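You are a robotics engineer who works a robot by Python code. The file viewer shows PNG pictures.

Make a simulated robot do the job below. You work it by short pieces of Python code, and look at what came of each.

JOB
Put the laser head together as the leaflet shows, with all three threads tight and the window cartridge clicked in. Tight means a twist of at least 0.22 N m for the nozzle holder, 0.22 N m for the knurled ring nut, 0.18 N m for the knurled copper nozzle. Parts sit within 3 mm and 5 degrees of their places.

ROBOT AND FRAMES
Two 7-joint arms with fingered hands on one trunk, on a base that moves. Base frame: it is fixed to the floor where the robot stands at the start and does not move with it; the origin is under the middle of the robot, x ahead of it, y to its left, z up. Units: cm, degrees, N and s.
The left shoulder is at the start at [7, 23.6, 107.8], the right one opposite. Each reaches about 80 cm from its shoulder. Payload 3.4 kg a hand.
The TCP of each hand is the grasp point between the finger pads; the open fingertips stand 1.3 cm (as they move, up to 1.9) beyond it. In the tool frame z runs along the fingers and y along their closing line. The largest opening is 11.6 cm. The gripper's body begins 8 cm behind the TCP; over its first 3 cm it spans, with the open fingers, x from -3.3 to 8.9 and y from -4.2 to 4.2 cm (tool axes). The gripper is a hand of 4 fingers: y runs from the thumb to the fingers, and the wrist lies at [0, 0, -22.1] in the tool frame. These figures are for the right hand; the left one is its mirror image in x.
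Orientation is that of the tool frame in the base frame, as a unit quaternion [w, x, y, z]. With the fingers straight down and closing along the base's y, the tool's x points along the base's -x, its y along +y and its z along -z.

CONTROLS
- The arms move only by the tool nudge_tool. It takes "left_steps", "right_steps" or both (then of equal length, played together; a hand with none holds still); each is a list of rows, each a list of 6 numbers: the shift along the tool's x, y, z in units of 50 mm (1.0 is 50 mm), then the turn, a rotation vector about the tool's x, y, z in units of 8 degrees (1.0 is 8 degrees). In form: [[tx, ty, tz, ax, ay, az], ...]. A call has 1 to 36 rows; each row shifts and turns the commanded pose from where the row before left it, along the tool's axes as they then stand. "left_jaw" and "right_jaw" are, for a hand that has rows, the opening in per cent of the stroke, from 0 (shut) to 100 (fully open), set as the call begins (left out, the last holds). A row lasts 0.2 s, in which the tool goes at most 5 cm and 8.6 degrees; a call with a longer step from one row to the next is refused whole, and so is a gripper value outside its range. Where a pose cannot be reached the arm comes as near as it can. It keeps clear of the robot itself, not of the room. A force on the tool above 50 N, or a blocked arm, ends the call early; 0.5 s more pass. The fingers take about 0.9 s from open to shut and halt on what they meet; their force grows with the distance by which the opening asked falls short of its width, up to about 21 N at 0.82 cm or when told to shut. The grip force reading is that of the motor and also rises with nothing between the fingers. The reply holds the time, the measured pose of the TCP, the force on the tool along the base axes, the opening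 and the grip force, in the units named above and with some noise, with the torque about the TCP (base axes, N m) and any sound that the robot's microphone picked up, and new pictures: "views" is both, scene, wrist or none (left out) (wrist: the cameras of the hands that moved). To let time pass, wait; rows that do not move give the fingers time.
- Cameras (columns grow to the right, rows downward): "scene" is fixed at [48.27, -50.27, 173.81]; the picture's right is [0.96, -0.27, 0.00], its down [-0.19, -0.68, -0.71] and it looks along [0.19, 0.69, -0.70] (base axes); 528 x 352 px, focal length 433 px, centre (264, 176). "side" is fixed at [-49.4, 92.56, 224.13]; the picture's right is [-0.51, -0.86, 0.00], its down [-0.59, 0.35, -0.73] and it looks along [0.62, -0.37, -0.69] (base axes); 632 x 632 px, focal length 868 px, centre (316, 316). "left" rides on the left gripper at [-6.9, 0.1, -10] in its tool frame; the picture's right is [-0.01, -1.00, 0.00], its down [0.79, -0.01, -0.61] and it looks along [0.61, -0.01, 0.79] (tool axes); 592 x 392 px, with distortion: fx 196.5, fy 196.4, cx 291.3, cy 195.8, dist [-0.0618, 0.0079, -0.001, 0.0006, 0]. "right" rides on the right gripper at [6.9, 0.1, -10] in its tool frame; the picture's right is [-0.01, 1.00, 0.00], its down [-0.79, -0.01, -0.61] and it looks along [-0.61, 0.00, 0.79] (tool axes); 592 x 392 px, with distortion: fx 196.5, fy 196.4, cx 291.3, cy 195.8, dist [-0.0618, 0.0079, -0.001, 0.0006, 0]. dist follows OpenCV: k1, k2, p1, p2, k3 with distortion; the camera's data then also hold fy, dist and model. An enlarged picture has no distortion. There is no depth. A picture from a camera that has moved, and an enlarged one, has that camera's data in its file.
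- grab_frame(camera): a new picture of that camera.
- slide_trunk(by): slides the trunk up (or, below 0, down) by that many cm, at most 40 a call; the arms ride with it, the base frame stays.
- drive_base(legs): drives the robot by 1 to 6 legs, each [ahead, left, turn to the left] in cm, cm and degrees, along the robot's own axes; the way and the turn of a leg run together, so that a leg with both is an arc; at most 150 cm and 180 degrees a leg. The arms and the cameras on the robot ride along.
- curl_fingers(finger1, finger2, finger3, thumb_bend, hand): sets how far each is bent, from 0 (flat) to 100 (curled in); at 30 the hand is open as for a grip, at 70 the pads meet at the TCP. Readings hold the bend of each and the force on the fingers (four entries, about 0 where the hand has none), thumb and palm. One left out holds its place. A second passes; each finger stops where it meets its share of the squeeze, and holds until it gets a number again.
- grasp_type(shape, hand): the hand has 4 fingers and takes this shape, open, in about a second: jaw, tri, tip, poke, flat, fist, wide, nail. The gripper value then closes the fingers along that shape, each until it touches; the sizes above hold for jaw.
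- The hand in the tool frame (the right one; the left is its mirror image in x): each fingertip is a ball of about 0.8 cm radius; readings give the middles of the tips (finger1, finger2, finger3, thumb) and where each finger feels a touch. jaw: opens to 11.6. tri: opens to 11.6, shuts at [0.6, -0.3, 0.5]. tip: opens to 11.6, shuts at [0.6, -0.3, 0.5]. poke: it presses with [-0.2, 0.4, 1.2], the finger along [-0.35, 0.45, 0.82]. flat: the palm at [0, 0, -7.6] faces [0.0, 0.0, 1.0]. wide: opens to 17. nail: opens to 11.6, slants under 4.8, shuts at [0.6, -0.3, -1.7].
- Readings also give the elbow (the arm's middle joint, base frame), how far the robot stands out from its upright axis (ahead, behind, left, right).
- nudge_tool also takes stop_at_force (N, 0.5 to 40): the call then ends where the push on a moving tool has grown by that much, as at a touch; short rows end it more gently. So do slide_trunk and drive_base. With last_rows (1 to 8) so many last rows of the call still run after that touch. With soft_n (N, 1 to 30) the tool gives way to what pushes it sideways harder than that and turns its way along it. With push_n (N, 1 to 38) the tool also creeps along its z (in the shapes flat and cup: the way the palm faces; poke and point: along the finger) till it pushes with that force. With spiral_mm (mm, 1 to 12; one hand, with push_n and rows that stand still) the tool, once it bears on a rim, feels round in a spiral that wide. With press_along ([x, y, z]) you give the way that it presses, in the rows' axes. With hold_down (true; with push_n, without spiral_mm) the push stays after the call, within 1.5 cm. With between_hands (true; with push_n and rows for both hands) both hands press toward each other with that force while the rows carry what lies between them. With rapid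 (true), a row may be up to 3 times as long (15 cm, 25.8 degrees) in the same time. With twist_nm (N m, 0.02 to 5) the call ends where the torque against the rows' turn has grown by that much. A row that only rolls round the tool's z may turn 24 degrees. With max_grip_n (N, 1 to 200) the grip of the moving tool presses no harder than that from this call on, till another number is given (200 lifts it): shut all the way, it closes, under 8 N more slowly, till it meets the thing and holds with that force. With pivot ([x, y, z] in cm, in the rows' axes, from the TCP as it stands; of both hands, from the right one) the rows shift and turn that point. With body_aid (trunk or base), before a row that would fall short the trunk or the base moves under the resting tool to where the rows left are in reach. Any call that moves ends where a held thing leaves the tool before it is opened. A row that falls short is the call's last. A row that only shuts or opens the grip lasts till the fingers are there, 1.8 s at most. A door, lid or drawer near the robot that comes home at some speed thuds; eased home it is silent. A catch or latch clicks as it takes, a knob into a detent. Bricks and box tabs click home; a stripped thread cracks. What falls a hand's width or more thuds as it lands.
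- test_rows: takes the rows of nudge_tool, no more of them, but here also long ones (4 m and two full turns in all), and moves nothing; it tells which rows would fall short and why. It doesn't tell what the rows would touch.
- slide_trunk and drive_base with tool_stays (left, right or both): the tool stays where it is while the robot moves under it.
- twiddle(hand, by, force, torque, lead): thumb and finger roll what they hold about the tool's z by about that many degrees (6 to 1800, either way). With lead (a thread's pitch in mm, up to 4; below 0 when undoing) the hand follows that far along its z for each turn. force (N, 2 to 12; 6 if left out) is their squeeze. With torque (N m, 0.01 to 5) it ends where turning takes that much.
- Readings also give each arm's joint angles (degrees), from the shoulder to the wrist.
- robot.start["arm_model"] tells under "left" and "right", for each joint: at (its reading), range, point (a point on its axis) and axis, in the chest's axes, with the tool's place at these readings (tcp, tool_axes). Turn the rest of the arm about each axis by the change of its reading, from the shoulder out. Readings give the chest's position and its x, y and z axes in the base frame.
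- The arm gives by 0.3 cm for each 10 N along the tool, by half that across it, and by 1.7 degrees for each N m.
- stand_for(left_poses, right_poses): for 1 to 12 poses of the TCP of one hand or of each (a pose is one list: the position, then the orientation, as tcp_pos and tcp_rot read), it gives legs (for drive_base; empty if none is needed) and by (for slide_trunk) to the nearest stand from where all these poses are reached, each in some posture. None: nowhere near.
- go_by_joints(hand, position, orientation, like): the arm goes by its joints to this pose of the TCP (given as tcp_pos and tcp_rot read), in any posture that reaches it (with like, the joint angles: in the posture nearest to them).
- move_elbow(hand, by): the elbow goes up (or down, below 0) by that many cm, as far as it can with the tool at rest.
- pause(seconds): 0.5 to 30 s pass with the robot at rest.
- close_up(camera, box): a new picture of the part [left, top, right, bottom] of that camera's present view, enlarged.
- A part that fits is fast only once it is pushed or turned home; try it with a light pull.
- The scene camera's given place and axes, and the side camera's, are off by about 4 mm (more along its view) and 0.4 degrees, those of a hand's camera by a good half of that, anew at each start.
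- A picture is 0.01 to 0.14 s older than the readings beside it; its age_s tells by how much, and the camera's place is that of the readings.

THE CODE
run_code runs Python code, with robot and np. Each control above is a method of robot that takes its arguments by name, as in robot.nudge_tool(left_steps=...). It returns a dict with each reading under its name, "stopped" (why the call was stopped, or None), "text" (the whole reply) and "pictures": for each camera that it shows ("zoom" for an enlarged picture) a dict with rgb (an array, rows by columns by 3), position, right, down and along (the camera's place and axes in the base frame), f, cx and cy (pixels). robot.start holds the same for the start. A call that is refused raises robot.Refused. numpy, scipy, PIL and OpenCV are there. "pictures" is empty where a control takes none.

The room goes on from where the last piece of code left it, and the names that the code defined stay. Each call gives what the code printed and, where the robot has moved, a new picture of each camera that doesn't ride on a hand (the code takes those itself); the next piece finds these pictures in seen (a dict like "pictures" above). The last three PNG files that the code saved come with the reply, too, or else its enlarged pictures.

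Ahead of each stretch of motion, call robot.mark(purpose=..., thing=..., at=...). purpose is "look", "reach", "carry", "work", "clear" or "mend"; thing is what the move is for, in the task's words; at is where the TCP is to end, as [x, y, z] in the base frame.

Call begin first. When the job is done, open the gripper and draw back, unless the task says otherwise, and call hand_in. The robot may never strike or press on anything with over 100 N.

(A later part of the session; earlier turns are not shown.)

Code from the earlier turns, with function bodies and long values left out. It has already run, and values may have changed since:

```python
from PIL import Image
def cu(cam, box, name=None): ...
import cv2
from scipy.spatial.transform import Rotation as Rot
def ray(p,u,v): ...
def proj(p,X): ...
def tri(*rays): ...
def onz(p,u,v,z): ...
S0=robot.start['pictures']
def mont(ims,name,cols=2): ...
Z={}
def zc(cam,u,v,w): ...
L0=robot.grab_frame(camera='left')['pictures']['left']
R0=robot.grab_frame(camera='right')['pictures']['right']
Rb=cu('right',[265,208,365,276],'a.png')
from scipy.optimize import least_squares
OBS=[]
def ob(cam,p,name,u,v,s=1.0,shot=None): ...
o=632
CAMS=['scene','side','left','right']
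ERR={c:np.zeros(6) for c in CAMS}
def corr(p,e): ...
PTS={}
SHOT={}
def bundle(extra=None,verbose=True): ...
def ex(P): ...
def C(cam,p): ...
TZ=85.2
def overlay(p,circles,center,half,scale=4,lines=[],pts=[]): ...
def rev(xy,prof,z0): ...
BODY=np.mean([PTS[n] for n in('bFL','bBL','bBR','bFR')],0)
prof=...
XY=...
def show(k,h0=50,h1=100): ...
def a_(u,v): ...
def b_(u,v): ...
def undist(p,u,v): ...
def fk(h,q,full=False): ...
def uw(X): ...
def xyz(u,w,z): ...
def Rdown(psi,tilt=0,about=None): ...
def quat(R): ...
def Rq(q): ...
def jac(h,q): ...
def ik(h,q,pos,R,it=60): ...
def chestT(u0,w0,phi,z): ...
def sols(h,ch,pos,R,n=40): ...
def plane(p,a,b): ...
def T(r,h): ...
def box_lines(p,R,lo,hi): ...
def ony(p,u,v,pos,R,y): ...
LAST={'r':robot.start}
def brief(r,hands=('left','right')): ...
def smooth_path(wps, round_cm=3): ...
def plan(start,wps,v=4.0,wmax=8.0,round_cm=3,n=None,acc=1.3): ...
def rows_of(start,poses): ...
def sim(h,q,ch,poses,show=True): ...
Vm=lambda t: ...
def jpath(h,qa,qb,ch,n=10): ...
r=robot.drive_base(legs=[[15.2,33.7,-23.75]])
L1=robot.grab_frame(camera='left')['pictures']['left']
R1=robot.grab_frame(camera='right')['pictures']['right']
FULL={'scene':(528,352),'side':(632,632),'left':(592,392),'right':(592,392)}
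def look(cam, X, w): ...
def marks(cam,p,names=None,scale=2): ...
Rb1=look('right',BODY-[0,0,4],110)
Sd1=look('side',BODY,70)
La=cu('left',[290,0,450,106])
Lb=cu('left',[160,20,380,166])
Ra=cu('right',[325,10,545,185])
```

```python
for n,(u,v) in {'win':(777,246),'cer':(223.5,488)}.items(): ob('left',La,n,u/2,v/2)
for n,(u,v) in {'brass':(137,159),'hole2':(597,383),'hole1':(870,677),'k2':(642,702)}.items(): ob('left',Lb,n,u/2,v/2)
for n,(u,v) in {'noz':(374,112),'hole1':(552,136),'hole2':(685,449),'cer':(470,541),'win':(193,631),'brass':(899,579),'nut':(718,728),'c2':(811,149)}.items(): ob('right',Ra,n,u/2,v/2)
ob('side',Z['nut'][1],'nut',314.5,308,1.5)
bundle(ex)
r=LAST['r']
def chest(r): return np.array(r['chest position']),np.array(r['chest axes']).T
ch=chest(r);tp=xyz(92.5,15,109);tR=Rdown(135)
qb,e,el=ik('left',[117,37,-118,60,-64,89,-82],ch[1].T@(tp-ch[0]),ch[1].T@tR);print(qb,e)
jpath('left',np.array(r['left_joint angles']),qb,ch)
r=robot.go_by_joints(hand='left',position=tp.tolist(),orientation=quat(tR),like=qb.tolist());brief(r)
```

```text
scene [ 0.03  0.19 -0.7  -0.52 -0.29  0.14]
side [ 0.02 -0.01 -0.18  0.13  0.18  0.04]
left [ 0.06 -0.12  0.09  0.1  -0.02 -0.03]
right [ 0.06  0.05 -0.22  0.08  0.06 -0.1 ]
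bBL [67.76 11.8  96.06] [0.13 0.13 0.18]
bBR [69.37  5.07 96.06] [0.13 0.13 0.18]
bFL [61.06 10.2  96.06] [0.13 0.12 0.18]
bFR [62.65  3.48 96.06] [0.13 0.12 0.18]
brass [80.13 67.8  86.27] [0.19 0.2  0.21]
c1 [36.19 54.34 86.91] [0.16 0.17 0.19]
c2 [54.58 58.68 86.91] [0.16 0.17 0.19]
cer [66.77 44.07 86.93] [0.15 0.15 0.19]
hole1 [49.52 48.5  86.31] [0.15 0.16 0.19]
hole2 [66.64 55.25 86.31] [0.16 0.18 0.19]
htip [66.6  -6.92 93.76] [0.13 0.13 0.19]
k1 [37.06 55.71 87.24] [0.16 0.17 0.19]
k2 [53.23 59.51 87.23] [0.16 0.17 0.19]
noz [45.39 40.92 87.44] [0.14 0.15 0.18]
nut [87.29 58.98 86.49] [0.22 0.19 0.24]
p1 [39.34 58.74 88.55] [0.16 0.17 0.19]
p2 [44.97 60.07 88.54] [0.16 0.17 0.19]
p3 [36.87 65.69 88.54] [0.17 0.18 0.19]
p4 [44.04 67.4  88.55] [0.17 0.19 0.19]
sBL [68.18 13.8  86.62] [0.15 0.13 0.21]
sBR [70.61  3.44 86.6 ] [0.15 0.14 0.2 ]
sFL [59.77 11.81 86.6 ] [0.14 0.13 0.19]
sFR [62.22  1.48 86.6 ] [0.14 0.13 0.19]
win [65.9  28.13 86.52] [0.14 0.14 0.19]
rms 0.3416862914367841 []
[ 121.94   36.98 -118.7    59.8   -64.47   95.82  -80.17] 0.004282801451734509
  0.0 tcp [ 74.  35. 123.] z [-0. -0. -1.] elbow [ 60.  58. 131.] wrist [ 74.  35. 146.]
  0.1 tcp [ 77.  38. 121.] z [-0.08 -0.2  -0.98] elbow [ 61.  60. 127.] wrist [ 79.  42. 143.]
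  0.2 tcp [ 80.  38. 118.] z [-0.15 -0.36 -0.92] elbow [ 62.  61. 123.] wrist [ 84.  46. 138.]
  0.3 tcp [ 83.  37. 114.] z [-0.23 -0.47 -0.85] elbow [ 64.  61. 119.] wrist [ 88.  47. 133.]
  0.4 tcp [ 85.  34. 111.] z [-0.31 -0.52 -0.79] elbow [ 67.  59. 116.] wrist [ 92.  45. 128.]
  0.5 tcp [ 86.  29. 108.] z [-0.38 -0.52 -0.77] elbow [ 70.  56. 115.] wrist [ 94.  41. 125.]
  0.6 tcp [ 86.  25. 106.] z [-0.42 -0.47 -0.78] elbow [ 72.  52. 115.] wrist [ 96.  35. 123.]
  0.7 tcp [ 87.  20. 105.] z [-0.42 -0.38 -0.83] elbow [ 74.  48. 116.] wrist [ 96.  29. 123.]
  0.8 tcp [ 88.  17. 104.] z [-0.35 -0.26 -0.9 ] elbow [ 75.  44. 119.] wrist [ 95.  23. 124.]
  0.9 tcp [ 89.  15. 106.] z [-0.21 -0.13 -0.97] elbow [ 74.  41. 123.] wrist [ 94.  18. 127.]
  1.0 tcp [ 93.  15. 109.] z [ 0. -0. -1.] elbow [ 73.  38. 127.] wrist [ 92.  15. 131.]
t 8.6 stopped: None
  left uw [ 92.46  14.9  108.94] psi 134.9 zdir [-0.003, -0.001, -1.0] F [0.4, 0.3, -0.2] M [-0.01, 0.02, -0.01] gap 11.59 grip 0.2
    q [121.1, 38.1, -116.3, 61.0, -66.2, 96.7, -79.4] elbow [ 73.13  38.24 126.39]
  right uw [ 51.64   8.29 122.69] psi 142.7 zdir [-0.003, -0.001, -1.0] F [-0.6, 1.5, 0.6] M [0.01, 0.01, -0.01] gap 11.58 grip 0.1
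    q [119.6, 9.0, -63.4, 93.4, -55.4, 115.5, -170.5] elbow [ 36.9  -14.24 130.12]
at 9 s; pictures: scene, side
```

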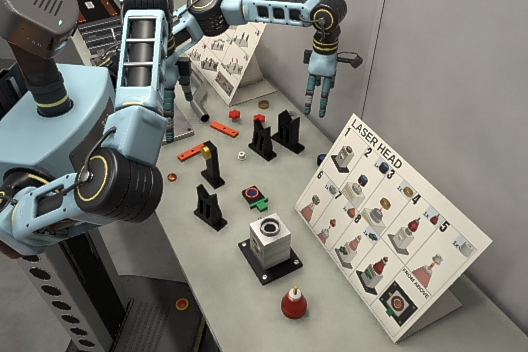

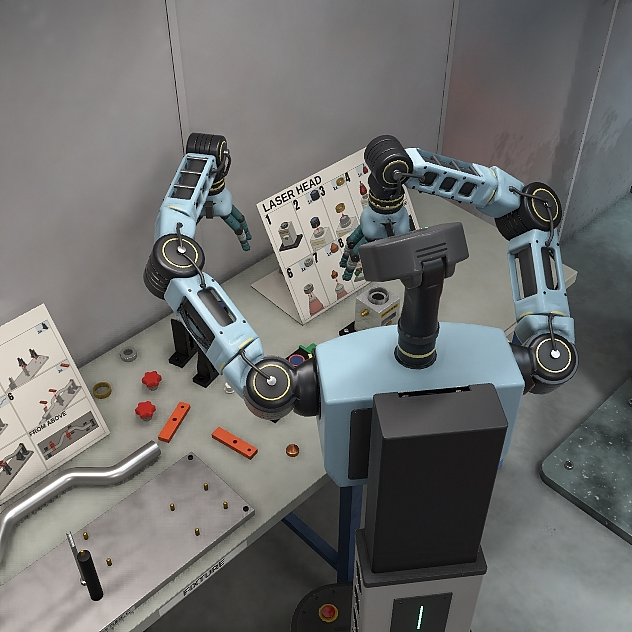

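```python
prof['lens']=[(0,1.9),(2.15,1.9),(2.5,1.5)]
prof['ceramic']=[(0,1.25),(0.35,1.25),(1.72,1.0),(1.72,0.41)]
prof['nozzle']=[(0,1.3),(0.9,1.3),(2.22,0.28)]
prof['nut']=[(0,1.8),(1.3,1.8),(1.3,1.08)]
prof['holder tip']=[(0,2.75),(2.0,2.75),(5.5,1.55),(6.3,1.28),(8.55,0.3)]
XY['lens']=onz(C('side',Z['lens'][1]),953.5-o,1002-o,TZ)[:2];print(XY['lens'],uw(XY['lens']))
L2=robot.grab_frame(camera='left')['pictures']['left'];Image.fromarray(L2['rgb']).save('a.png')
Ll=look('left',[*XY['lens'],TZ+1],100)
Image.fromarray(overlay(C('left',Ll),rev(XY['lens'],prof['lens'],TZ),[*XY['lens'],TZ+1],130,3)).save('b.png')
Lc=cu('left',[200,0,500,200]);Image.fromarray(marks('left',Lc)).save('c.png')
```

```text
[89.46 35.11] [95.15 13.51  0.  ]
at 9 s; pictures: a.png, b.png, c.png
```

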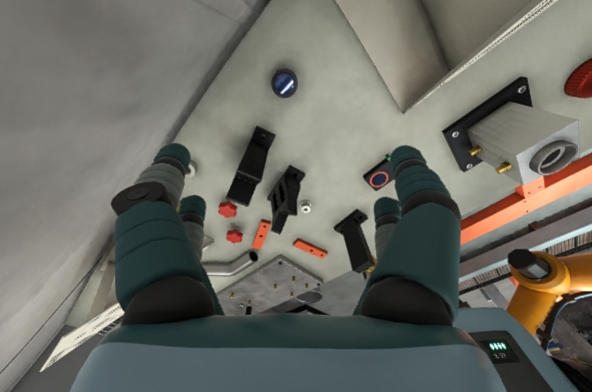

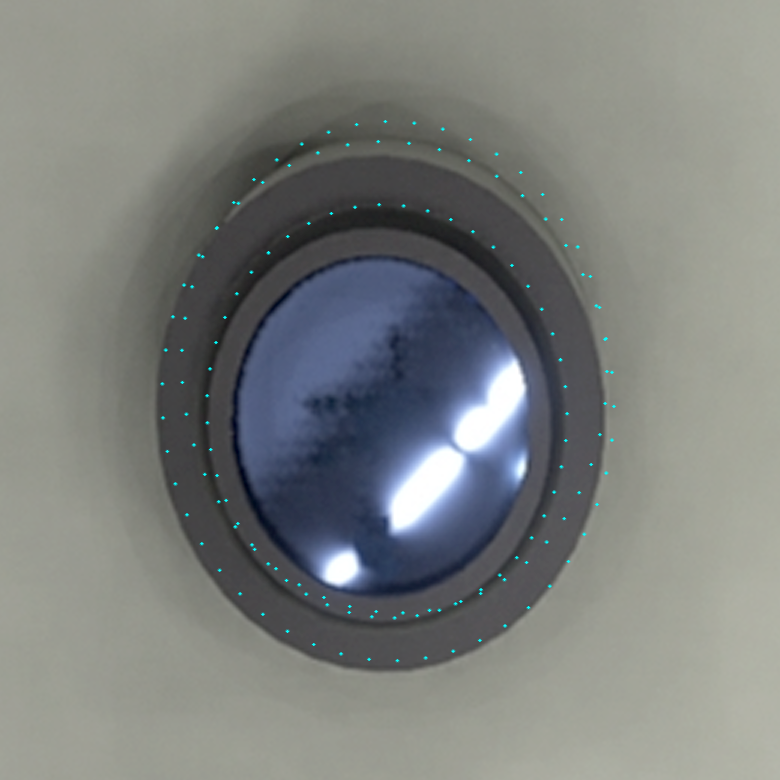

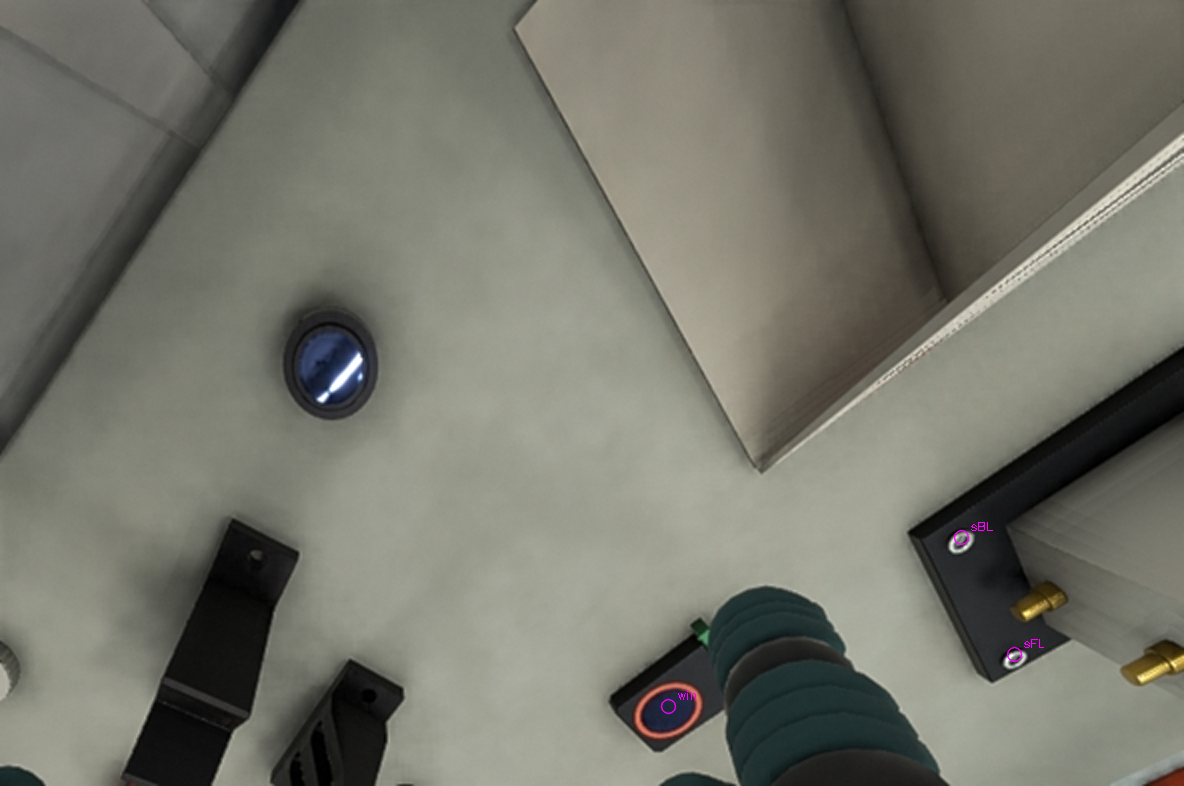

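```python
for n,(u,v) in {'win':(668.5,710.5),'sBL':(961,542),'sFL':(1015,659)}.items(): ob('left',Lc,n,u/2,v/2)
c=proj(C('left',Ll),[*XY['lens'],TZ+2.15]);print(c)
c0=proj(C('left',Ll),[*XY['lens'],TZ+1]);x0,y0=int(c0[0]-130),int(c0[1]-130)
# shoulder ellipse centre from the overlay picture
uv=np.array([x0+380.5/3,y0+413/3]);print(uv)
bundle(ex,False);print(ERR)
lensP=onz(C('left',Ll),*uv,TZ+2.15);print(lensP,uw(lensP))
CMD={}
def cur(h): return CMD.get(h) or T(LAST['r'],h)
def go(h,wps,jaw=None,v=4.0,wmax=8.0,round_cm=3,n=None,hold=0,check=True,measured=False,**kw):
    s=T(LAST['r'],h) if measured else cur(h)
    ps=plan(s,wps,v,wmax,round_cm,n);rows=rows_of(s,ps)+[[0.]*6]*hold
    if check:
        t=robot.test_rows(**{h+'_steps':rows})
        if check=='only' or 'short' in t['text'].lower() and 'no row' not in t['text'].lower():
            print(t['text'])
            if check=='only': sim(h,np.array(LAST['r'][h+'_joint angles']),chest(LAST['r']),ps);return
    a={h+'_steps':rows}
    if jaw is not None:a[h+'_jaw']=jaw
    r=robot.nudge_tool(**a,**kw);brief(r,(h,))
    if r['stopped'] or any(k in kw for k in('push_n','soft_n')): CMD.pop(h,None)
    else: CMD[h]=ps[-1];p,R=T(r,h);print('  rows',len(rows),'err',uw(p-ps[-1][0]),np.degrees(Rot.from_matrix(R@ps[-1][1].T).as_rotvec()))
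    return r
g=np.array([lensP[0],lensP[1],87.95])
go('left',[(g+[0,0,9],Rdown(135)),(g,Rdown(135))],check='only')
```

```text
[294.25 212.2 ]
[291.83 212.67]
{'scene': array([ 0.02,  0.14, -0.6 , -0.52, -0.3 ,  0.13]), 'side': array([ 0.01, -0.02, -0.05,  0.14,  0.18,  0.03]), 'left': array([ 0.08, -0.15,  0.09,  0.1 , -0.02, -0.08]), 'right': array([ 0.09,  0.08, -0.22,  0.08,  0.06, -0.11])}
[89.51 35.14 87.35] [95.2  13.53 87.35]
every row is in reach
left fingertips at the last pose, as now bent (base frame): [[94.7, 39.9, 87.5], [91.4, 41.9, 87.5], [84.5, 30.7, 87.5], [87.8, 28.7, 87.5]]
  end q [  98.   35. -120.   55.  -69.   74.  -83.] maxerr 0.00 elbow [ 75.  35. 118.] min elbow z 118
at 9 s; pictures: scene, side
```

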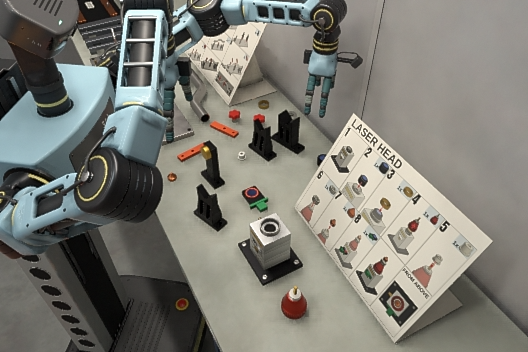

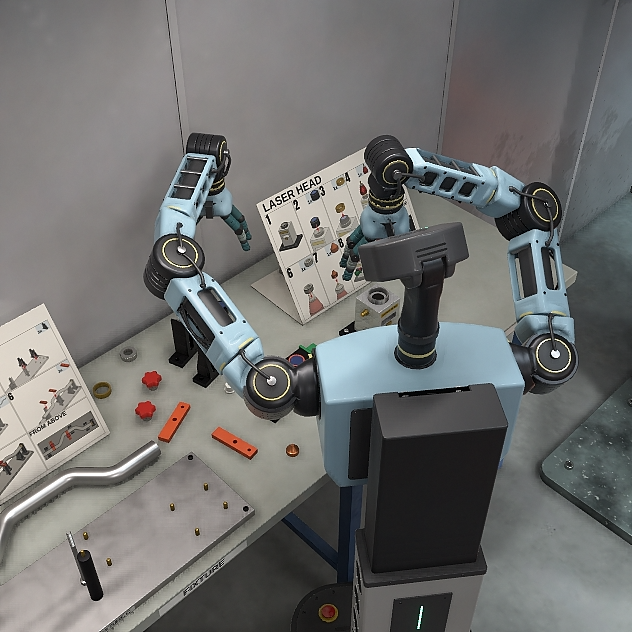

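```python
def go(h,wps,jaw=None,v=4.0,wmax=8.0,round_cm=3,n=None,hold=0,check=True,measured=False,**kw):
    s=T(LAST['r'],h) if measured else cur(h)
    ps=plan(s,wps,v,wmax,round_cm,n);rows=rows_of(s,ps)+[[0.]*6]*hold
    if check:
        t=robot.test_rows(**{h+'_steps':rows})
        if check=='only' or 'every row is in reach' not in t['text']:
            print(t['text']);sim(h,np.array(LAST['r'][h+'_joint angles']),chest(LAST['r']),ps)
            if check!='only': raise RuntimeError('not in reach')
            return
    a={h+'_steps':rows}
    if jaw is not None:a[h+'_jaw']=jaw
    r=robot.nudge_tool(**a,**kw);brief(r,(h,))
    if r['stopped'] or any(k in kw for k in('push_n','soft_n')): CMD.pop(h,None)
    else: CMD[h]=ps[-1];p,R=T(r,h);print('  rows',len(rows),'err',uw(p-ps[-1][0]),np.degrees(Rot.from_matrix(R@ps[-1][1].T).as_rotvec()))
    return r
r=go('left',[(g+[0,0,9],Rdown(135)),(g,Rdown(135))],jaw=36,v=3)
print(r['left_fingertips'])
Ll=look('left',[*lensP[:2],TZ+1.5],200)
Image.fromarray(overlay(C('left',Ll),rev(lensP,prof['lens'],TZ),[*lensP[:2],TZ+1.5],190,2,pts=[T(r,'left')[0]+T(r,'left')[1]@np.array(t) for t in r['left_fingertips']])).save('b.png')
```

```text
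t 11.1 stopped: None
  left uw [95.13 13.45 87.97] psi 135.0 zdir [-0.001, -0.002, -1.0] F [-0.1, 0.9, -0.3] M [-0.01, 0.0, -0.02] gap 4.16 grip 0.0
    q [98.8, 35.4, -120.1, 56.2, -69.5, 73.7, -82.0] elbow [ 74.75  35.41 117.66]
  text: left joints allow a turn about the tool's z of: [90.0, -260.0]
  rows 10 err [-0.08 -0.08  0.02] [-0.11  0.03 -0.04]
[[-1.9, 2.88, 0.53], [1.87, 2.97, 0.52], [1.84, -2.91, 0.42], [-1.9, -2.9, 0.48]]
at 11 s; pictures: scene, side, b.png
```

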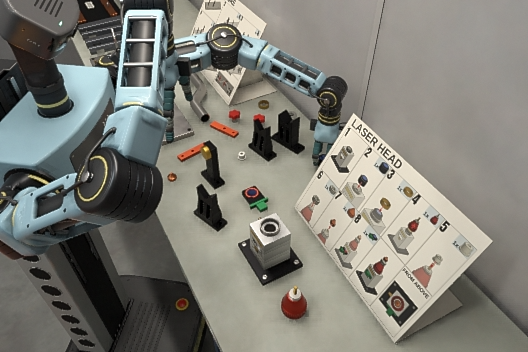

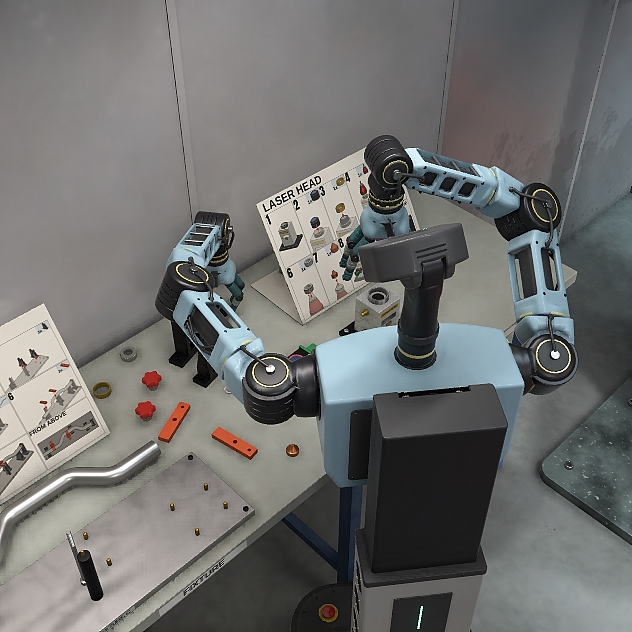

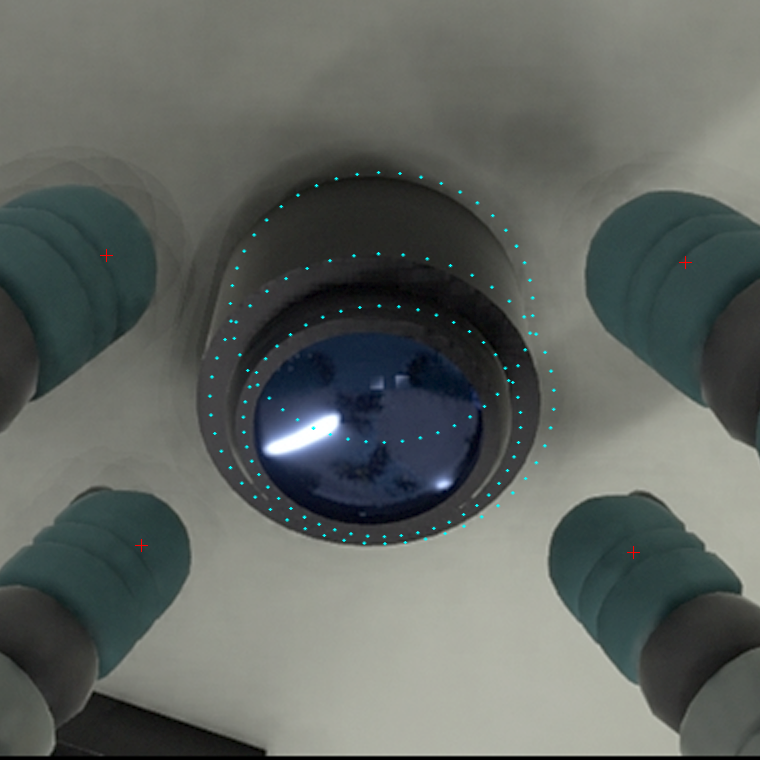

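```python
def sample(h,n=6):
    ps=[];Rs=[];cp=[];cR=[];tips=[];F=[];M=[]
    for i in range(n):
        r=robot.grab_frame(camera=h);p=r['pictures'][h]
        if h+'_tcp_pos' not in r: print(r.keys(),r['text']);return
        P,R=T(r,h);ps.append(P);Rs.append(R);cp.append(R.T@(p['position']-P));cR.append(R.T@np.array([p['right'],p['down'],p['along']]).T);tips.append(r[h+'_fingertips']);F.append(r[h+'_ft_force']);M.append(r[h+'_moment'])
    return map(np.array,(ps,Rs,cp,cR,tips,F,M))
out=sample('left')
if out:
    ps,Rs,cp,cR,tips,F,M=out
    print(ps,cp,np.round(cR.mean(0),4).tolist(),tips.mean(0),tips.std(0),F.std(0),M.std(0))
```

```text
dict_keys(['stopped', 'text', 'taken', 'pictures']) taken
at 11 s; pictures: none, as the robot has not moved
```

```python
def camR(p): return np.array([p['right'],p['down'],p['along']]).T
P,R=T(LAST['r'],'left')
for i in range(4):
    p=robot.grab_frame(camera='left')['pictures']['left'];print(p['position'],R.T@(p['position']-P),np.round((R.T@camR(p)).T,4).tolist())
for p,h in((L0,'left'),(R0,'right')):
    P,R=T(robot.start,h);print(R.T@(p['position']-P),np.round((R.T@camR(p)).T,4).tolist())
print(LAST['r']['text'])
```

```text
[95.41 31.71 98.03] [ -6.83   0.27 -10.06] [[-0.0083, -1.0, 0.001], [0.7941, -0.0071, -0.6078], [0.6078, -0.0043, 0.7941]]
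[95.41 31.71 98.03] [ -6.83   0.27 -10.06] [[-0.0083, -1.0, 0.001], [0.7941, -0.0071, -0.6078], [0.6078, -0.0043, 0.7941]]
[95.41 31.71 98.03] [ -6.83   0.27 -10.06] [[-0.0083, -1.0, 0.001], [0.7941, -0.0071, -0.6078], [0.6078, -0.0043, 0.7941]]
[95.41 31.71 98.03] [ -6.83   0.27 -10.06] [[-0.0083, -1.0, 0.001], [0.7941, -0.0071, -0.6078], [0.6078, -0.0043, 0.7941]]
[ -6.91  -0.   -10.03] [[-0.0061, -1.0, 0.0], [0.7933, -0.0048, -0.6088], [0.6088, -0.0039, 0.7933]]
[  7.    -0.06 -10.  ] [[-0.0066, 1.0, -0.0008], [-0.7933, -0.0057, -0.6088], [-0.6088, -0.0034, 0.7933]]
clock: 11.1
left_tcp_pos: [89.45, 35.05, 87.97]
left_tcp_rot: [0.0, 0.273, 0.962, -0.001]
left_ft_force: [-0.1, 0.9, -0.3]
left_moment: [-0.01, 0.0, -0.02]
left_finger_gap: 4.16
left_grip_force: 0.0
left_shape: jaw
left_bend: [56.0, 56.0, 56.0, 56.0]
left_finger forces: [0.1, 0.0, 0.0, 0.0, 0.0, 0.1]
left_fingertips: [[-1.9, 2.88, 0.53], [1.87, 2.97, 0.52], [1.84, -2.91, 0.42], [-1.9, -2.9, 0.48]]
left_joint angles: [98.8, 35.4, -120.1, 56.2, -69.5, 73.7, -82.0]
left_elbow: [64.55, 51.71, 117.66]
right_tcp_pos: [48.34, 19.99, 122.69]
right_tcp_rot: [-0.001, 0.207, 0.978, -0.001]
right_ft_force: [0.1, 0.1, -0.5]
right_moment: [-0.03, -0.01, -0.02]
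right_finger_gap: 11.58
right_grip_force: 0.1
right_shape: jaw
right_bend: [30.0, 30.0, 30.0, 30.0]
right_finger forces: [0.0, 0.0, 0.0, 0.0, 0.1, 0.0]
right_fingertips: [[1.83, 6.59, 0.5], [-1.85, 6.6, 0.52], [-1.89, -6.63, 0.46], [1.87, -6.49, 0.48]]
right_joint angles: [119.8, 8.9, -63.3, 93.0, -55.3, 115.7, -170.5]
right_elbow: [39.17, -5.2, 130.56]
left joints allow a turn about the tool's z of: [90.0, -260.0]
trunk travel left (down, up): [-66.4, 27.6]
robot x, y, heading: [21.43, 29.73, -23.7]
stands out: [69.7, 26.3, 44.7, 31.6]
chest position: [21.92, 30.12, 115.58]
chest axes: [[0.9153, -0.4027, -0.0031], [0.4027, 0.9153, -0.0011], [0.0032, -0.0002, 1.0]]
at 11 s; pictures: none, as the robot has not moved
```

```python
def orth(M): U_,_,Vt=np.linalg.svd(M);return U_@Vt
TC={'left':(np.array([-6.9,0.1,-10.0]),orth(np.array([[-0.0066,-1,0],[0.7933,-0.0055,-0.6088],[0.6088,-0.004,0.7933]]).T)),
    'right':(np.array([6.9,0.1,-10.0]),orth(np.array([[-0.0066,1,0],[-0.7933,-0.0055,-0.6088],[-0.6088,-0.004,0.7933]]).T))}
def toolof(h,p):
    R=orth(camR(p))@TC[h][1].T;return np.array(p['position'])-R@TC[h][0],R
def tool(h): return toolof(h,robot.grab_frame(camera=h)['pictures'][h])
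TOBS=[]
c0=proj(C('left',Ll),[*lensP[:2],TZ+1.5]);x0,y0=int(c0[0]-190),int(c0[1]-190)
P,R=toolof('left',Ll)
for t,(u,v) in zip([(-1.9,2.89,.5),(-1.9,-2.89,.5),(1.9,2.89,.5),(1.9,-2.89,.5)],[(82,261),(661,266),(126,555),(614,559)]):
    TOBS.append(('left',{k:v for k,v in Ll.items() if k!='rgb'},P+R@np.array(t),x0+u/2,y0+v/2,2.0))
ob('left',Ll,'lens',x0+369/2,y0+401/2+0*1,2)
import inspect
def bundle(extra=None,verbose=True):
    names=sorted({b['name'] for b in OBS}); names=[n for n in names if len({b['shot'] for b in OBS if b['name']==n})>1]
    shots=sorted({b['shot'] for b in OBS if b['cam'] in('left','right')})
    X0=[PTS[n] if n in PTS else tri(*[ray(b['p'],b['u'],b['v']) for b in OBS if b['name']==n])[0] for n in names]
    x0=np.concatenate([ERR[c] for c in CAMS]+[np.zeros(6*len(shots))]+X0)
    use=[b for b in OBS if b['name'] in names]
    def un(x):
        E={c:x[6*i:6*i+6] for i,c in enumerate(CAMS)}
        Sh={s:x[24+6*i:30+6*i] for i,s in enumerate(shots)}
        P={n:x[24+6*len(shots)+3*i:][:3] for i,n in enumerate(names)}
        return E,Sh,P
    def res(x):
        E,Sh,P=un(x);r=[];cache={}
        for b in use:
            k=(b['shot'],b['p']['f'],b['p']['cx'],b['p']['cy'])
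            if k not in cache: cache[k]=corr(b['p'],E[b['cam']]+Sh.get(b['shot'],0))
            r+=list((proj(cache[k],P[b['name']])-[b['u'],b['v']])/b['s'])
        for cam,p,X,u,v,s in TOBS: r+=list((proj(corr(p,E[cam]),X)-[u,v])/s)
        for c in CAMS:
            sg=np.array([.3,.3,.6,.3,.3,.3]) if c in('scene','side') else np.array([.2,.2,.3,.2,.2,.2])
            r+=list(E[c]/sg)
        for s in shots: r+=list(Sh[s]/SHSD)
        if extra: r+=list(extra(P))
        return np.array(r)
    s=least_squares(res,x0,loss='soft_l1',f_scale=2.0)
    E,Sh,P=un(s.x);ERR.update(E);PTS.update(P);SHOT.update(Sh)
    Cv=np.linalg.inv(s.jac.T@s.jac);sd_=np.sqrt(np.diag(Cv));_,_,SD=un(sd_)
    r=res(s.x)
    for c in CAMS: print(c,E[c])
    if verbose:
        for n in names: print(n,P[n],SD[n])
        for s_ in shots: print(s_,Sh[s_])
    print('rms',np.sqrt(np.mean(r[:2*len(use)]**2)),[(b['cam'],b['name'],r[2*i:2*i+2]) for i,b in enumerate(use) if np.abs(r[2*i:2*i+2]).max()>2],'tips',r[2*len(use):][:2*len(TOBS)])
SHSD=np.array([.03,.03,.03,.05,.05,.05])
bundle(ex)
r=go('left',[(g-[0,0,0.42],Rdown(135))],check=False)
r=robot.nudge_tool(left_steps=[[0]*6],left_jaw=0,max_grip_n=9);brief(r,('left',));print(r['left_fingertips'],r['left_finger forces'])
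Ll=look('left',[*lensP[:2],TZ+1.5],200);P,R=toolof('left',Ll);print(uw(P))
Image.fromarray(overlay(C('left',Ll),rev(P,prof['lens'],TZ),[*lensP[:2],TZ+1.5],190,2,pts=[P+R@np.array(t) for t in r['left_fingertips']])).save('b.png')
```

```text
scene [ 0.05  0.16 -0.59 -0.52 -0.32  0.12]
side [0.02 0.   0.01 0.14 0.19 0.01]
left [ 0.14 -0.14  0.15  0.13 -0.02 -0.13]
right [ 0.08  0.06 -0.24  0.07  0.05 -0.13]
bBL [67.73 11.81 96.12] [0.09 0.09 0.11]
bBR [69.34  5.08 96.12] [0.09 0.09 0.11]
bFL [61.04 10.21 96.12] [0.09 0.09 0.11]
bFR [62.64  3.49 96.11] [0.09 0.09 0.11]
brass [80.04 67.74 86.33] [0.13 0.13 0.14]
c1 [36.18 54.28 86.98] [0.11 0.12 0.12]
c2 [54.54 58.62 86.97] [0.11 0.12 0.12]
cer [66.73 44.03 86.99] [0.1  0.1  0.12]
hole1 [49.49 48.45 86.37] [0.1  0.11 0.12]
hole2 [66.58 55.2  86.38] [0.11 0.12 0.12]
htip [66.57 -6.89 93.83] [0.1  0.1  0.13]
k1 [37.05 55.65 87.3 ] [0.11 0.12 0.12]
k2 [53.19 59.45 87.29] [0.11 0.12 0.12]
noz [45.37 40.88 87.51] [0.1  0.1  0.11]
nut [87.21 58.93 86.55] [0.18 0.13 0.18]
p1 [39.33 58.68 88.61] [0.11 0.12 0.12]
p2 [44.94 60.01 88.6 ] [0.11 0.12 0.12]
p3 [36.86 65.61 88.6 ] [0.11 0.13 0.12]
p4 [44.01 67.33 88.61] [0.11 0.13 0.12]
sBL [68.14 13.81 86.7 ] [0.1  0.09 0.13]
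sBR [70.57  3.45 86.68] [0.11 0.1  0.13]
sFL [59.74 11.81 86.67] [0.09 0.09 0.12]
sFR [62.2   1.49 86.67] [0.1  0.09 0.13]
win [65.86 28.12 86.58] [0.09 0.09 0.12]
left[ 37.4  36.4 125.5] [ 0.01  0.    0.01 -0.02  0.02  0.01]
left[ 70.7  48.6 133.2] [-0.01 -0.   -0.01  0.01 -0.03 -0.  ]
left[ 92.4  32.3 119. ] [ 0.   -0.01 -0.    0.02  0.01 -0.01]
left[95.4 31.7 98. ] [ 0.  0. -0. -0. -0.  0.]
right[ 21.5   1.5 124.7] [ 0.02  0.02  0.01 -0.04  0.03  0.01]
right[ 42.2  22.9 132.7] [-0.02 -0.01 -0.01  0.04 -0.02 -0.02]
rms 0.3554677926868 [] tips [-0.42  0.31  0.44  0.27  0.62 -0.22 -0.57 -0.33]
t 11.8 stopped: None
  left uw [95.37 13.57 87.66] psi 135.0 zdir [-0.001, -0.002, -1.0] F [0.3, 1.0, 0.0] M [0.01, 0.0, 0.02] gap 4.16 grip 0.0
    q [98.3, 35.3, -120.1, 56.0, -69.6, 73.2, -82.0] elbow [ 74.86  35.47 117.47]
  text: left joints allow a turn about the tool's z of: [90.0, -260.0]
  rows 1 err [0.17 0.04 0.13] [-0.11  0.03 -0.04]
t 13.8 stopped: None
  left uw [95.38 13.57 87.64] psi 135.0 zdir [0.001, -0.003, -1.0] F [0.2, -0.4, 0.3] M [0.0, 0.0, -0.01] gap 1.76 grip 8.9
    q [98.3, 35.3, -120.1, 56.0, -69.6, 73.2, -82.0] elbow [ 74.86  35.47 117.47]
  text: left joints allow a turn about the tool's z of: [90.0, -260.0]
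[[-1.93, 1.5, 0.34], [1.87, 1.62, 0.42], [1.93, -1.67, 0.4], [-1.89, -1.41, 0.39]] [7.8, 9.0, 9.1, 0.0, 7.8, 0.0]
[95.29 13.61 87.53]
at 14 s; pictures: scene, side, b.png
```

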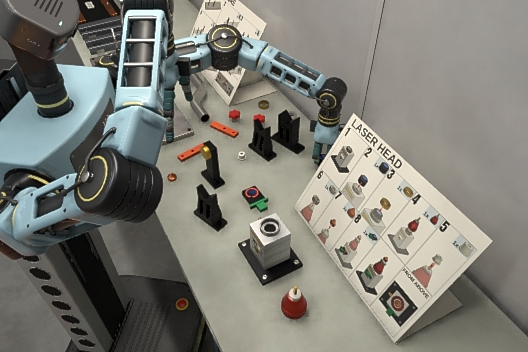

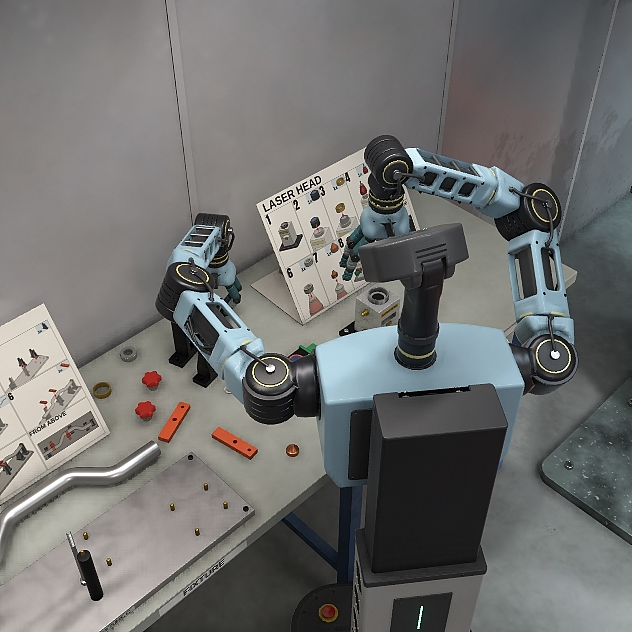

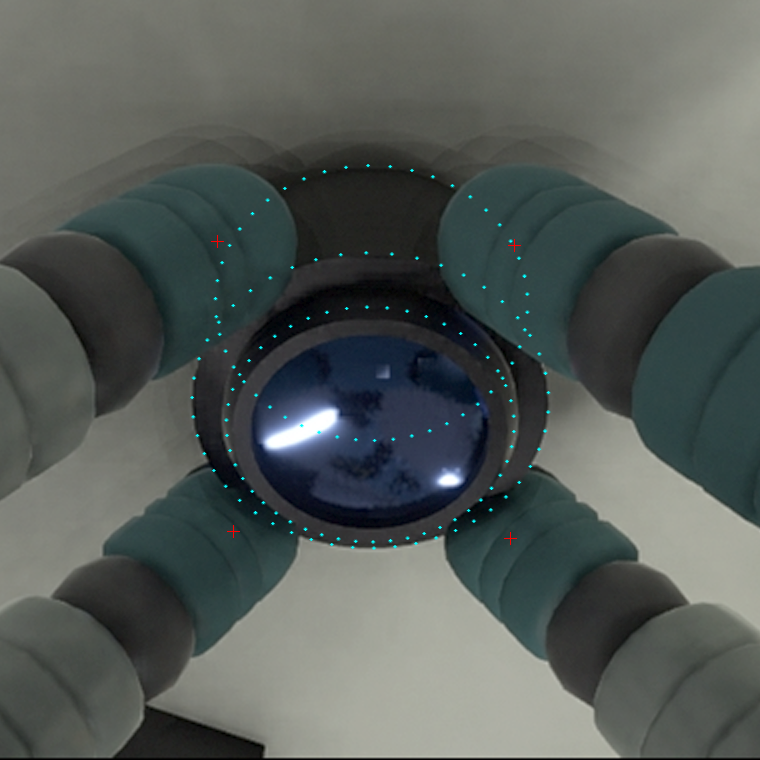

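```python
BODY=np.mean([PTS[n] for n in('bFL','bBL','bBR','bFR')],0);print(BODY,uw(BODY));TZ=85.25
bu,bw,_=uw(BODY)
def above(z): return np.array([BODY[0],BODY[1],z])
robot.mark(purpose='carry',thing='lens cell',at=above(98.4).tolist())
CMD['left']=tool('left')
R135=Rdown(135)
r=go('left',[(xyz(95.2,13.6,92),R135),(xyz(76,12,102),R135),(above(102.5),R135),(above(100.2),R135)],v=4,round_cm=2.5)
def views(X,circles,hand='left',obs='right',w=(70,70,200),half=(130,130,190),lines=[],pts=[],name='a.png'):
    ims=[];out={}
    for cam,ww,hh in zip(('scene',obs,hand),w,half):
        p=look(cam,X,ww);out[cam]=p
        ims.append(overlay(C(cam,p),circles,X,hh,300/hh,lines=lines,pts=pts))
    mont(ims,name,3);return out
P,R=tool('left');print('tool',uw(P),uw(R[:,2]))
boss=rev(BODY,[(0,2.3),(1.2,2.3),(1.2,2.03)],BODY[2])
V=views(above(98),boss+rev(P,prof['lens'],P[2]-2.28))
```

```text
[65.19  7.65 96.12] [65.19 -7.61 96.12]
t 18.1 stopped: None
  left uw [ 65.4   -7.61 100.17] psi 135.0 zdir [0.002, -0.001, -1.0] F [-0.4, 0.8, -0.8] M [-0.01, -0.01, 0.05] gap 1.71 grip 8.9
    q [113.9, 3.7, -110.1, 72.9, -61.7, 80.9, -35.3] elbow [ 67.43  22.92 125.83]
  text: left joints allow a turn about the tool's z of: [140.0, -230.0]
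  rows 15 err [ 0.21  0.   -0.03] [-0.03 -0.11 -0.04]
tool [ 65.25  -7.65 100.31] [ 0. -0. -1.]
at 18 s; pictures: scene, side, a.png
```

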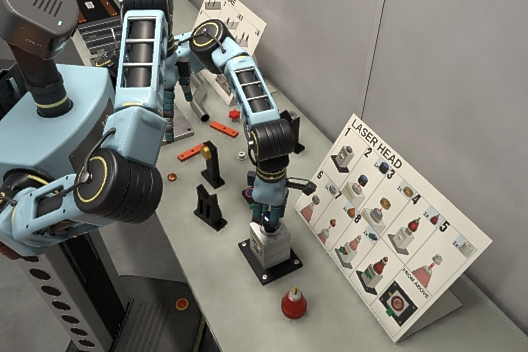

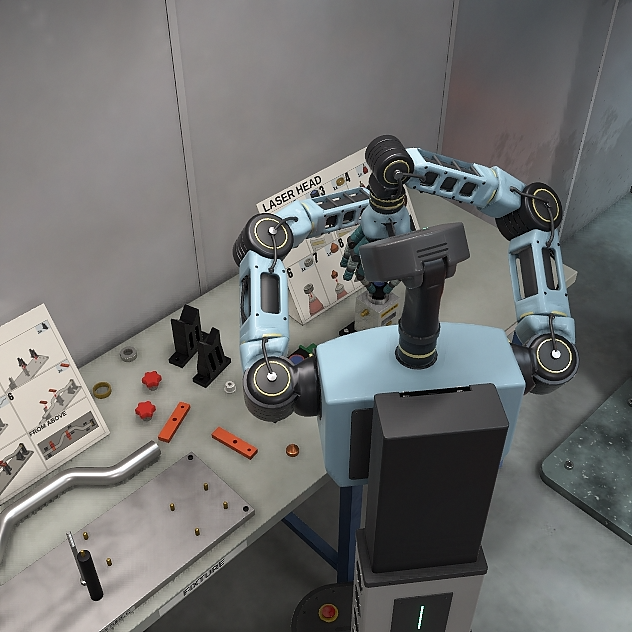

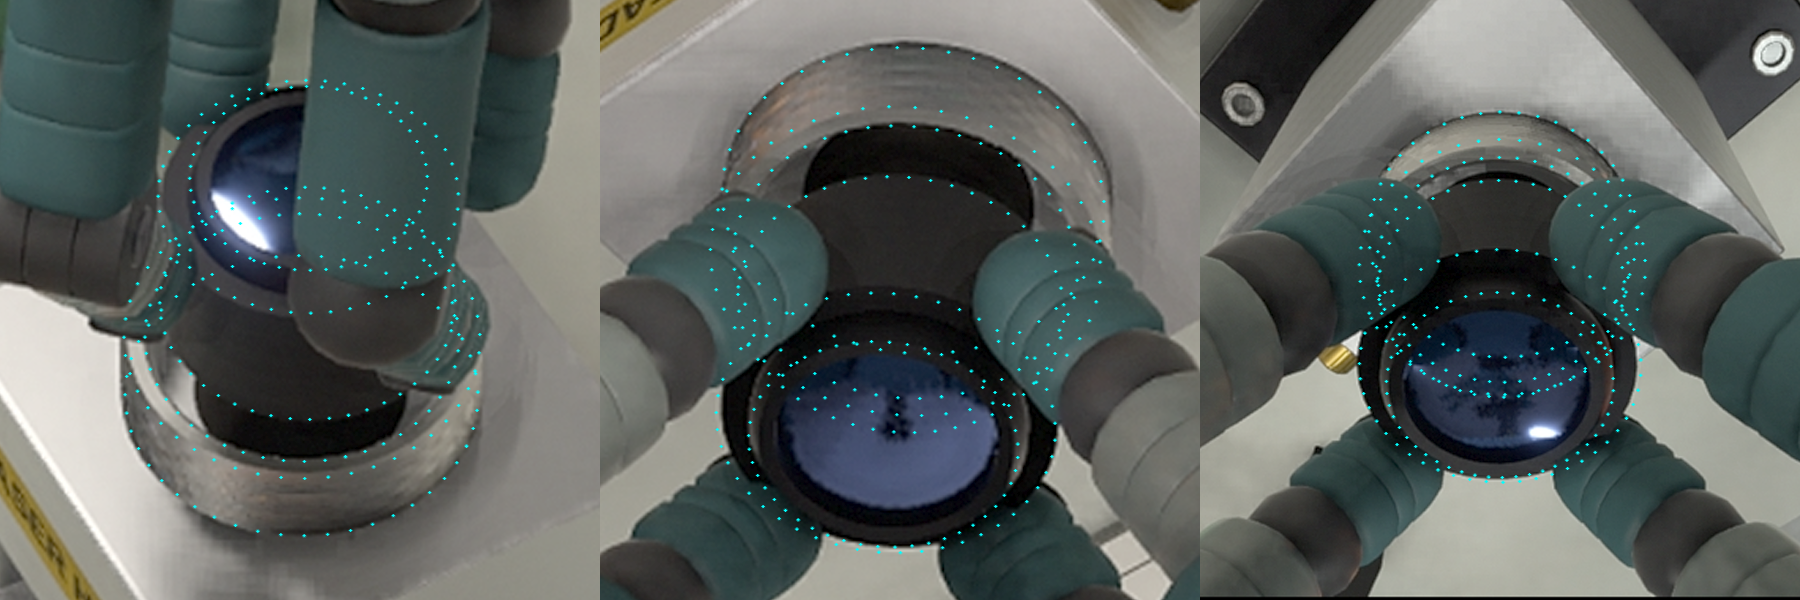

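```python
CMD['left']=(P,R135)
r=go('left',[(above(99.7),R135),(above(98.3),R135)],v=0.4,round_cm=0,stop_at_force=4)
P,R=tool('left');print('tool',uw(P),r['left_fingertips'],r['left_finger forces'])
V=views(above(97.5),boss+rev(P,prof['lens'],P[2]-2.28))
```

```text
t 20.4 stopped: stopped in row 8 (left hand): the force on the tool changed by as much as was asked; the commanded pose now lies on the row's line, as far along as the tool got
  left uw [65.17 -7.5  98.6 ] psi 135.0 zdir [0.002, 0.003, -1.0] F [0.1, 1.1, 0.9] M [0.02, 0.04, -0.01] gap 1.71 grip 8.9
    q [112.4, 3.6, -110.9, 73.7, -62.8, 79.2, -34.6] elbow [ 67.74  22.61 125.28]
  text: left joints allow a turn about the tool's z of: [140.0, -230.0] | stopped in row 8 (left hand): the force on the tool changed by as much as was asked; the commanded pose now lies on the row's line, as far along as the tool got
tool [65.24 -7.56 98.52] [[-1.93, 1.5, 0.34], [1.87, 1.62, 0.42], [1.96, -1.57, 0.4], [-1.89, -1.41, 0.39]] [9.4, 11.0, 10.0, 0.1, 8.3, 0.0]
at 20 s; pictures: scene, side, a.png
```

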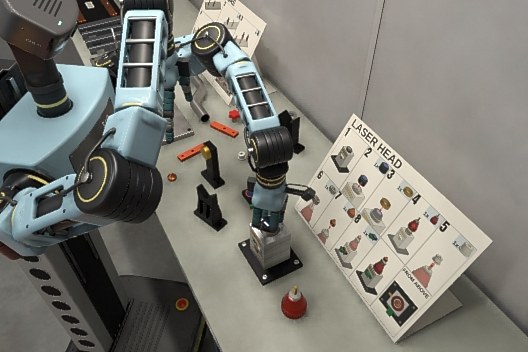

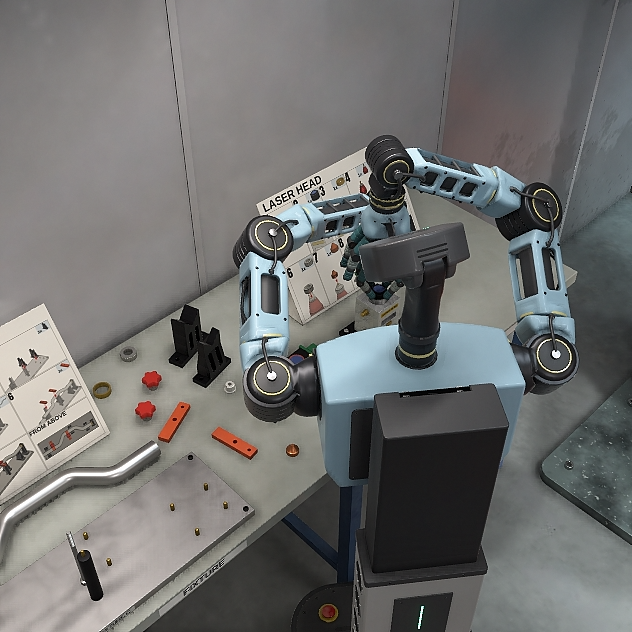

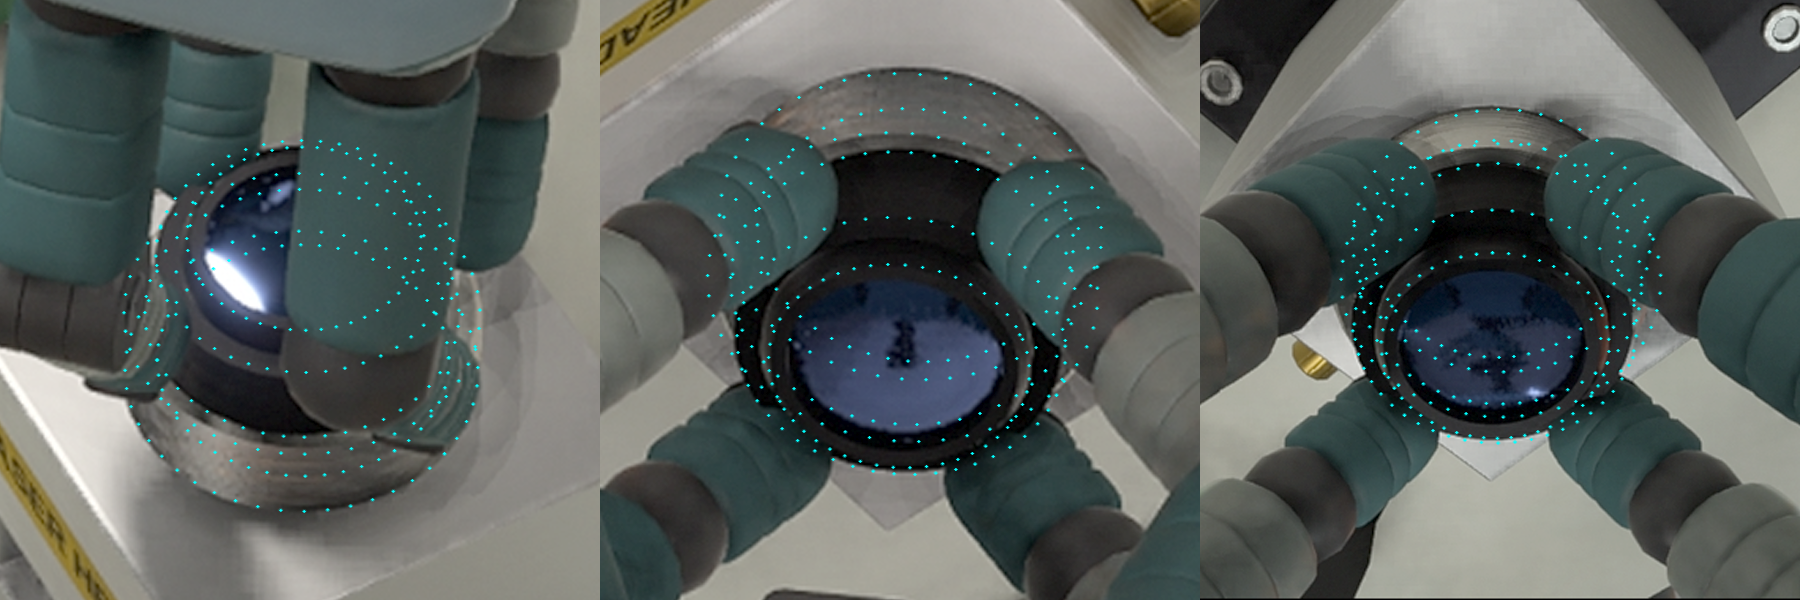

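```python
robot.mark(purpose='clear',thing='lens cell',at=above(101).tolist())
r=robot.nudge_tool(left_steps=[[0]*6],left_jaw=36);brief(r,('left',))
br=PTS['brass'];print(uw(br))
robot.mark(purpose='reach',thing='brass spacer ring',at=[br[0],br[1],86.7])
CMD['left']=(tool('left')[0],R135)
R90=Rdown(90)
r=go('left',[(above(103),R135),(xyz(91.5,42,103),Rdown(95)),(xyz(93.5,45.3,96),R90)],round_cm=2.5)
Lb=look('left',[br[0],br[1],TZ+.6],110);P,R=toolof('left',Lb);print(uw(P),uw(R[:,2]))
Sx=look('scene',above(98),60);Rx=look('right',above(98),60)
mont([overlay(C('left',Lb),rev(br,prof['brass'],TZ),[br[0],br[1],TZ+.6],150,2),overlay(C('scene',Sx),boss+rev(BODY,prof['lens'],BODY[2]),above(97.5),150,2),overlay(C('right',Rx),boss+rev(BODY,prof['lens'],BODY[2]),above(97.5),150,2)],'a.png',3)
Image.fromarray(robot.grab_frame(camera='left')['pictures']['left']['rgb']).save('b.png')
cu('side',[0,220,220,440],'c.png');
```

```text
t 21.6 stopped: None
  left uw [65.17 -7.52 98.63] psi 135.0 zdir [0.002, -0.001, -1.0] F [-0.3, 0.0, 0.7] M [-0.01, -0.03, -0.02] gap 4.37 grip 0.0
    q [112.4, 3.7, -110.9, 73.8, -62.8, 79.2, -34.6] elbow [ 67.6   22.77 125.17]
  text: left joints allow a turn about the tool's z of: [140.0, -230.0]
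[93.51 47.43 86.33]
t 26.7 stopped: None
  left uw [93.42 45.51 96.19] psi 90.0 zdir [-0.002, 0.006, -1.0] F [-0.8, 0.2, 0.1] M [0.0, 0.03, 0.0] gap 4.32 grip 0.1
    q [117.3, 91.1, -112.2, 86.8, -91.2, 95.2, -147.1] elbow [ 66.33  59.25 115.9 ]
  text: left joints allow a turn about the tool's z of: [20.0, -320.0]
  rows 19 err [-0.08  0.21  0.19] [0.3  0.2  0.05]
[93.42 45.51 96.19] [-0.    0.01 -1.  ]
at 27 s; pictures: scene, side, a.png, b.png, c.png
```

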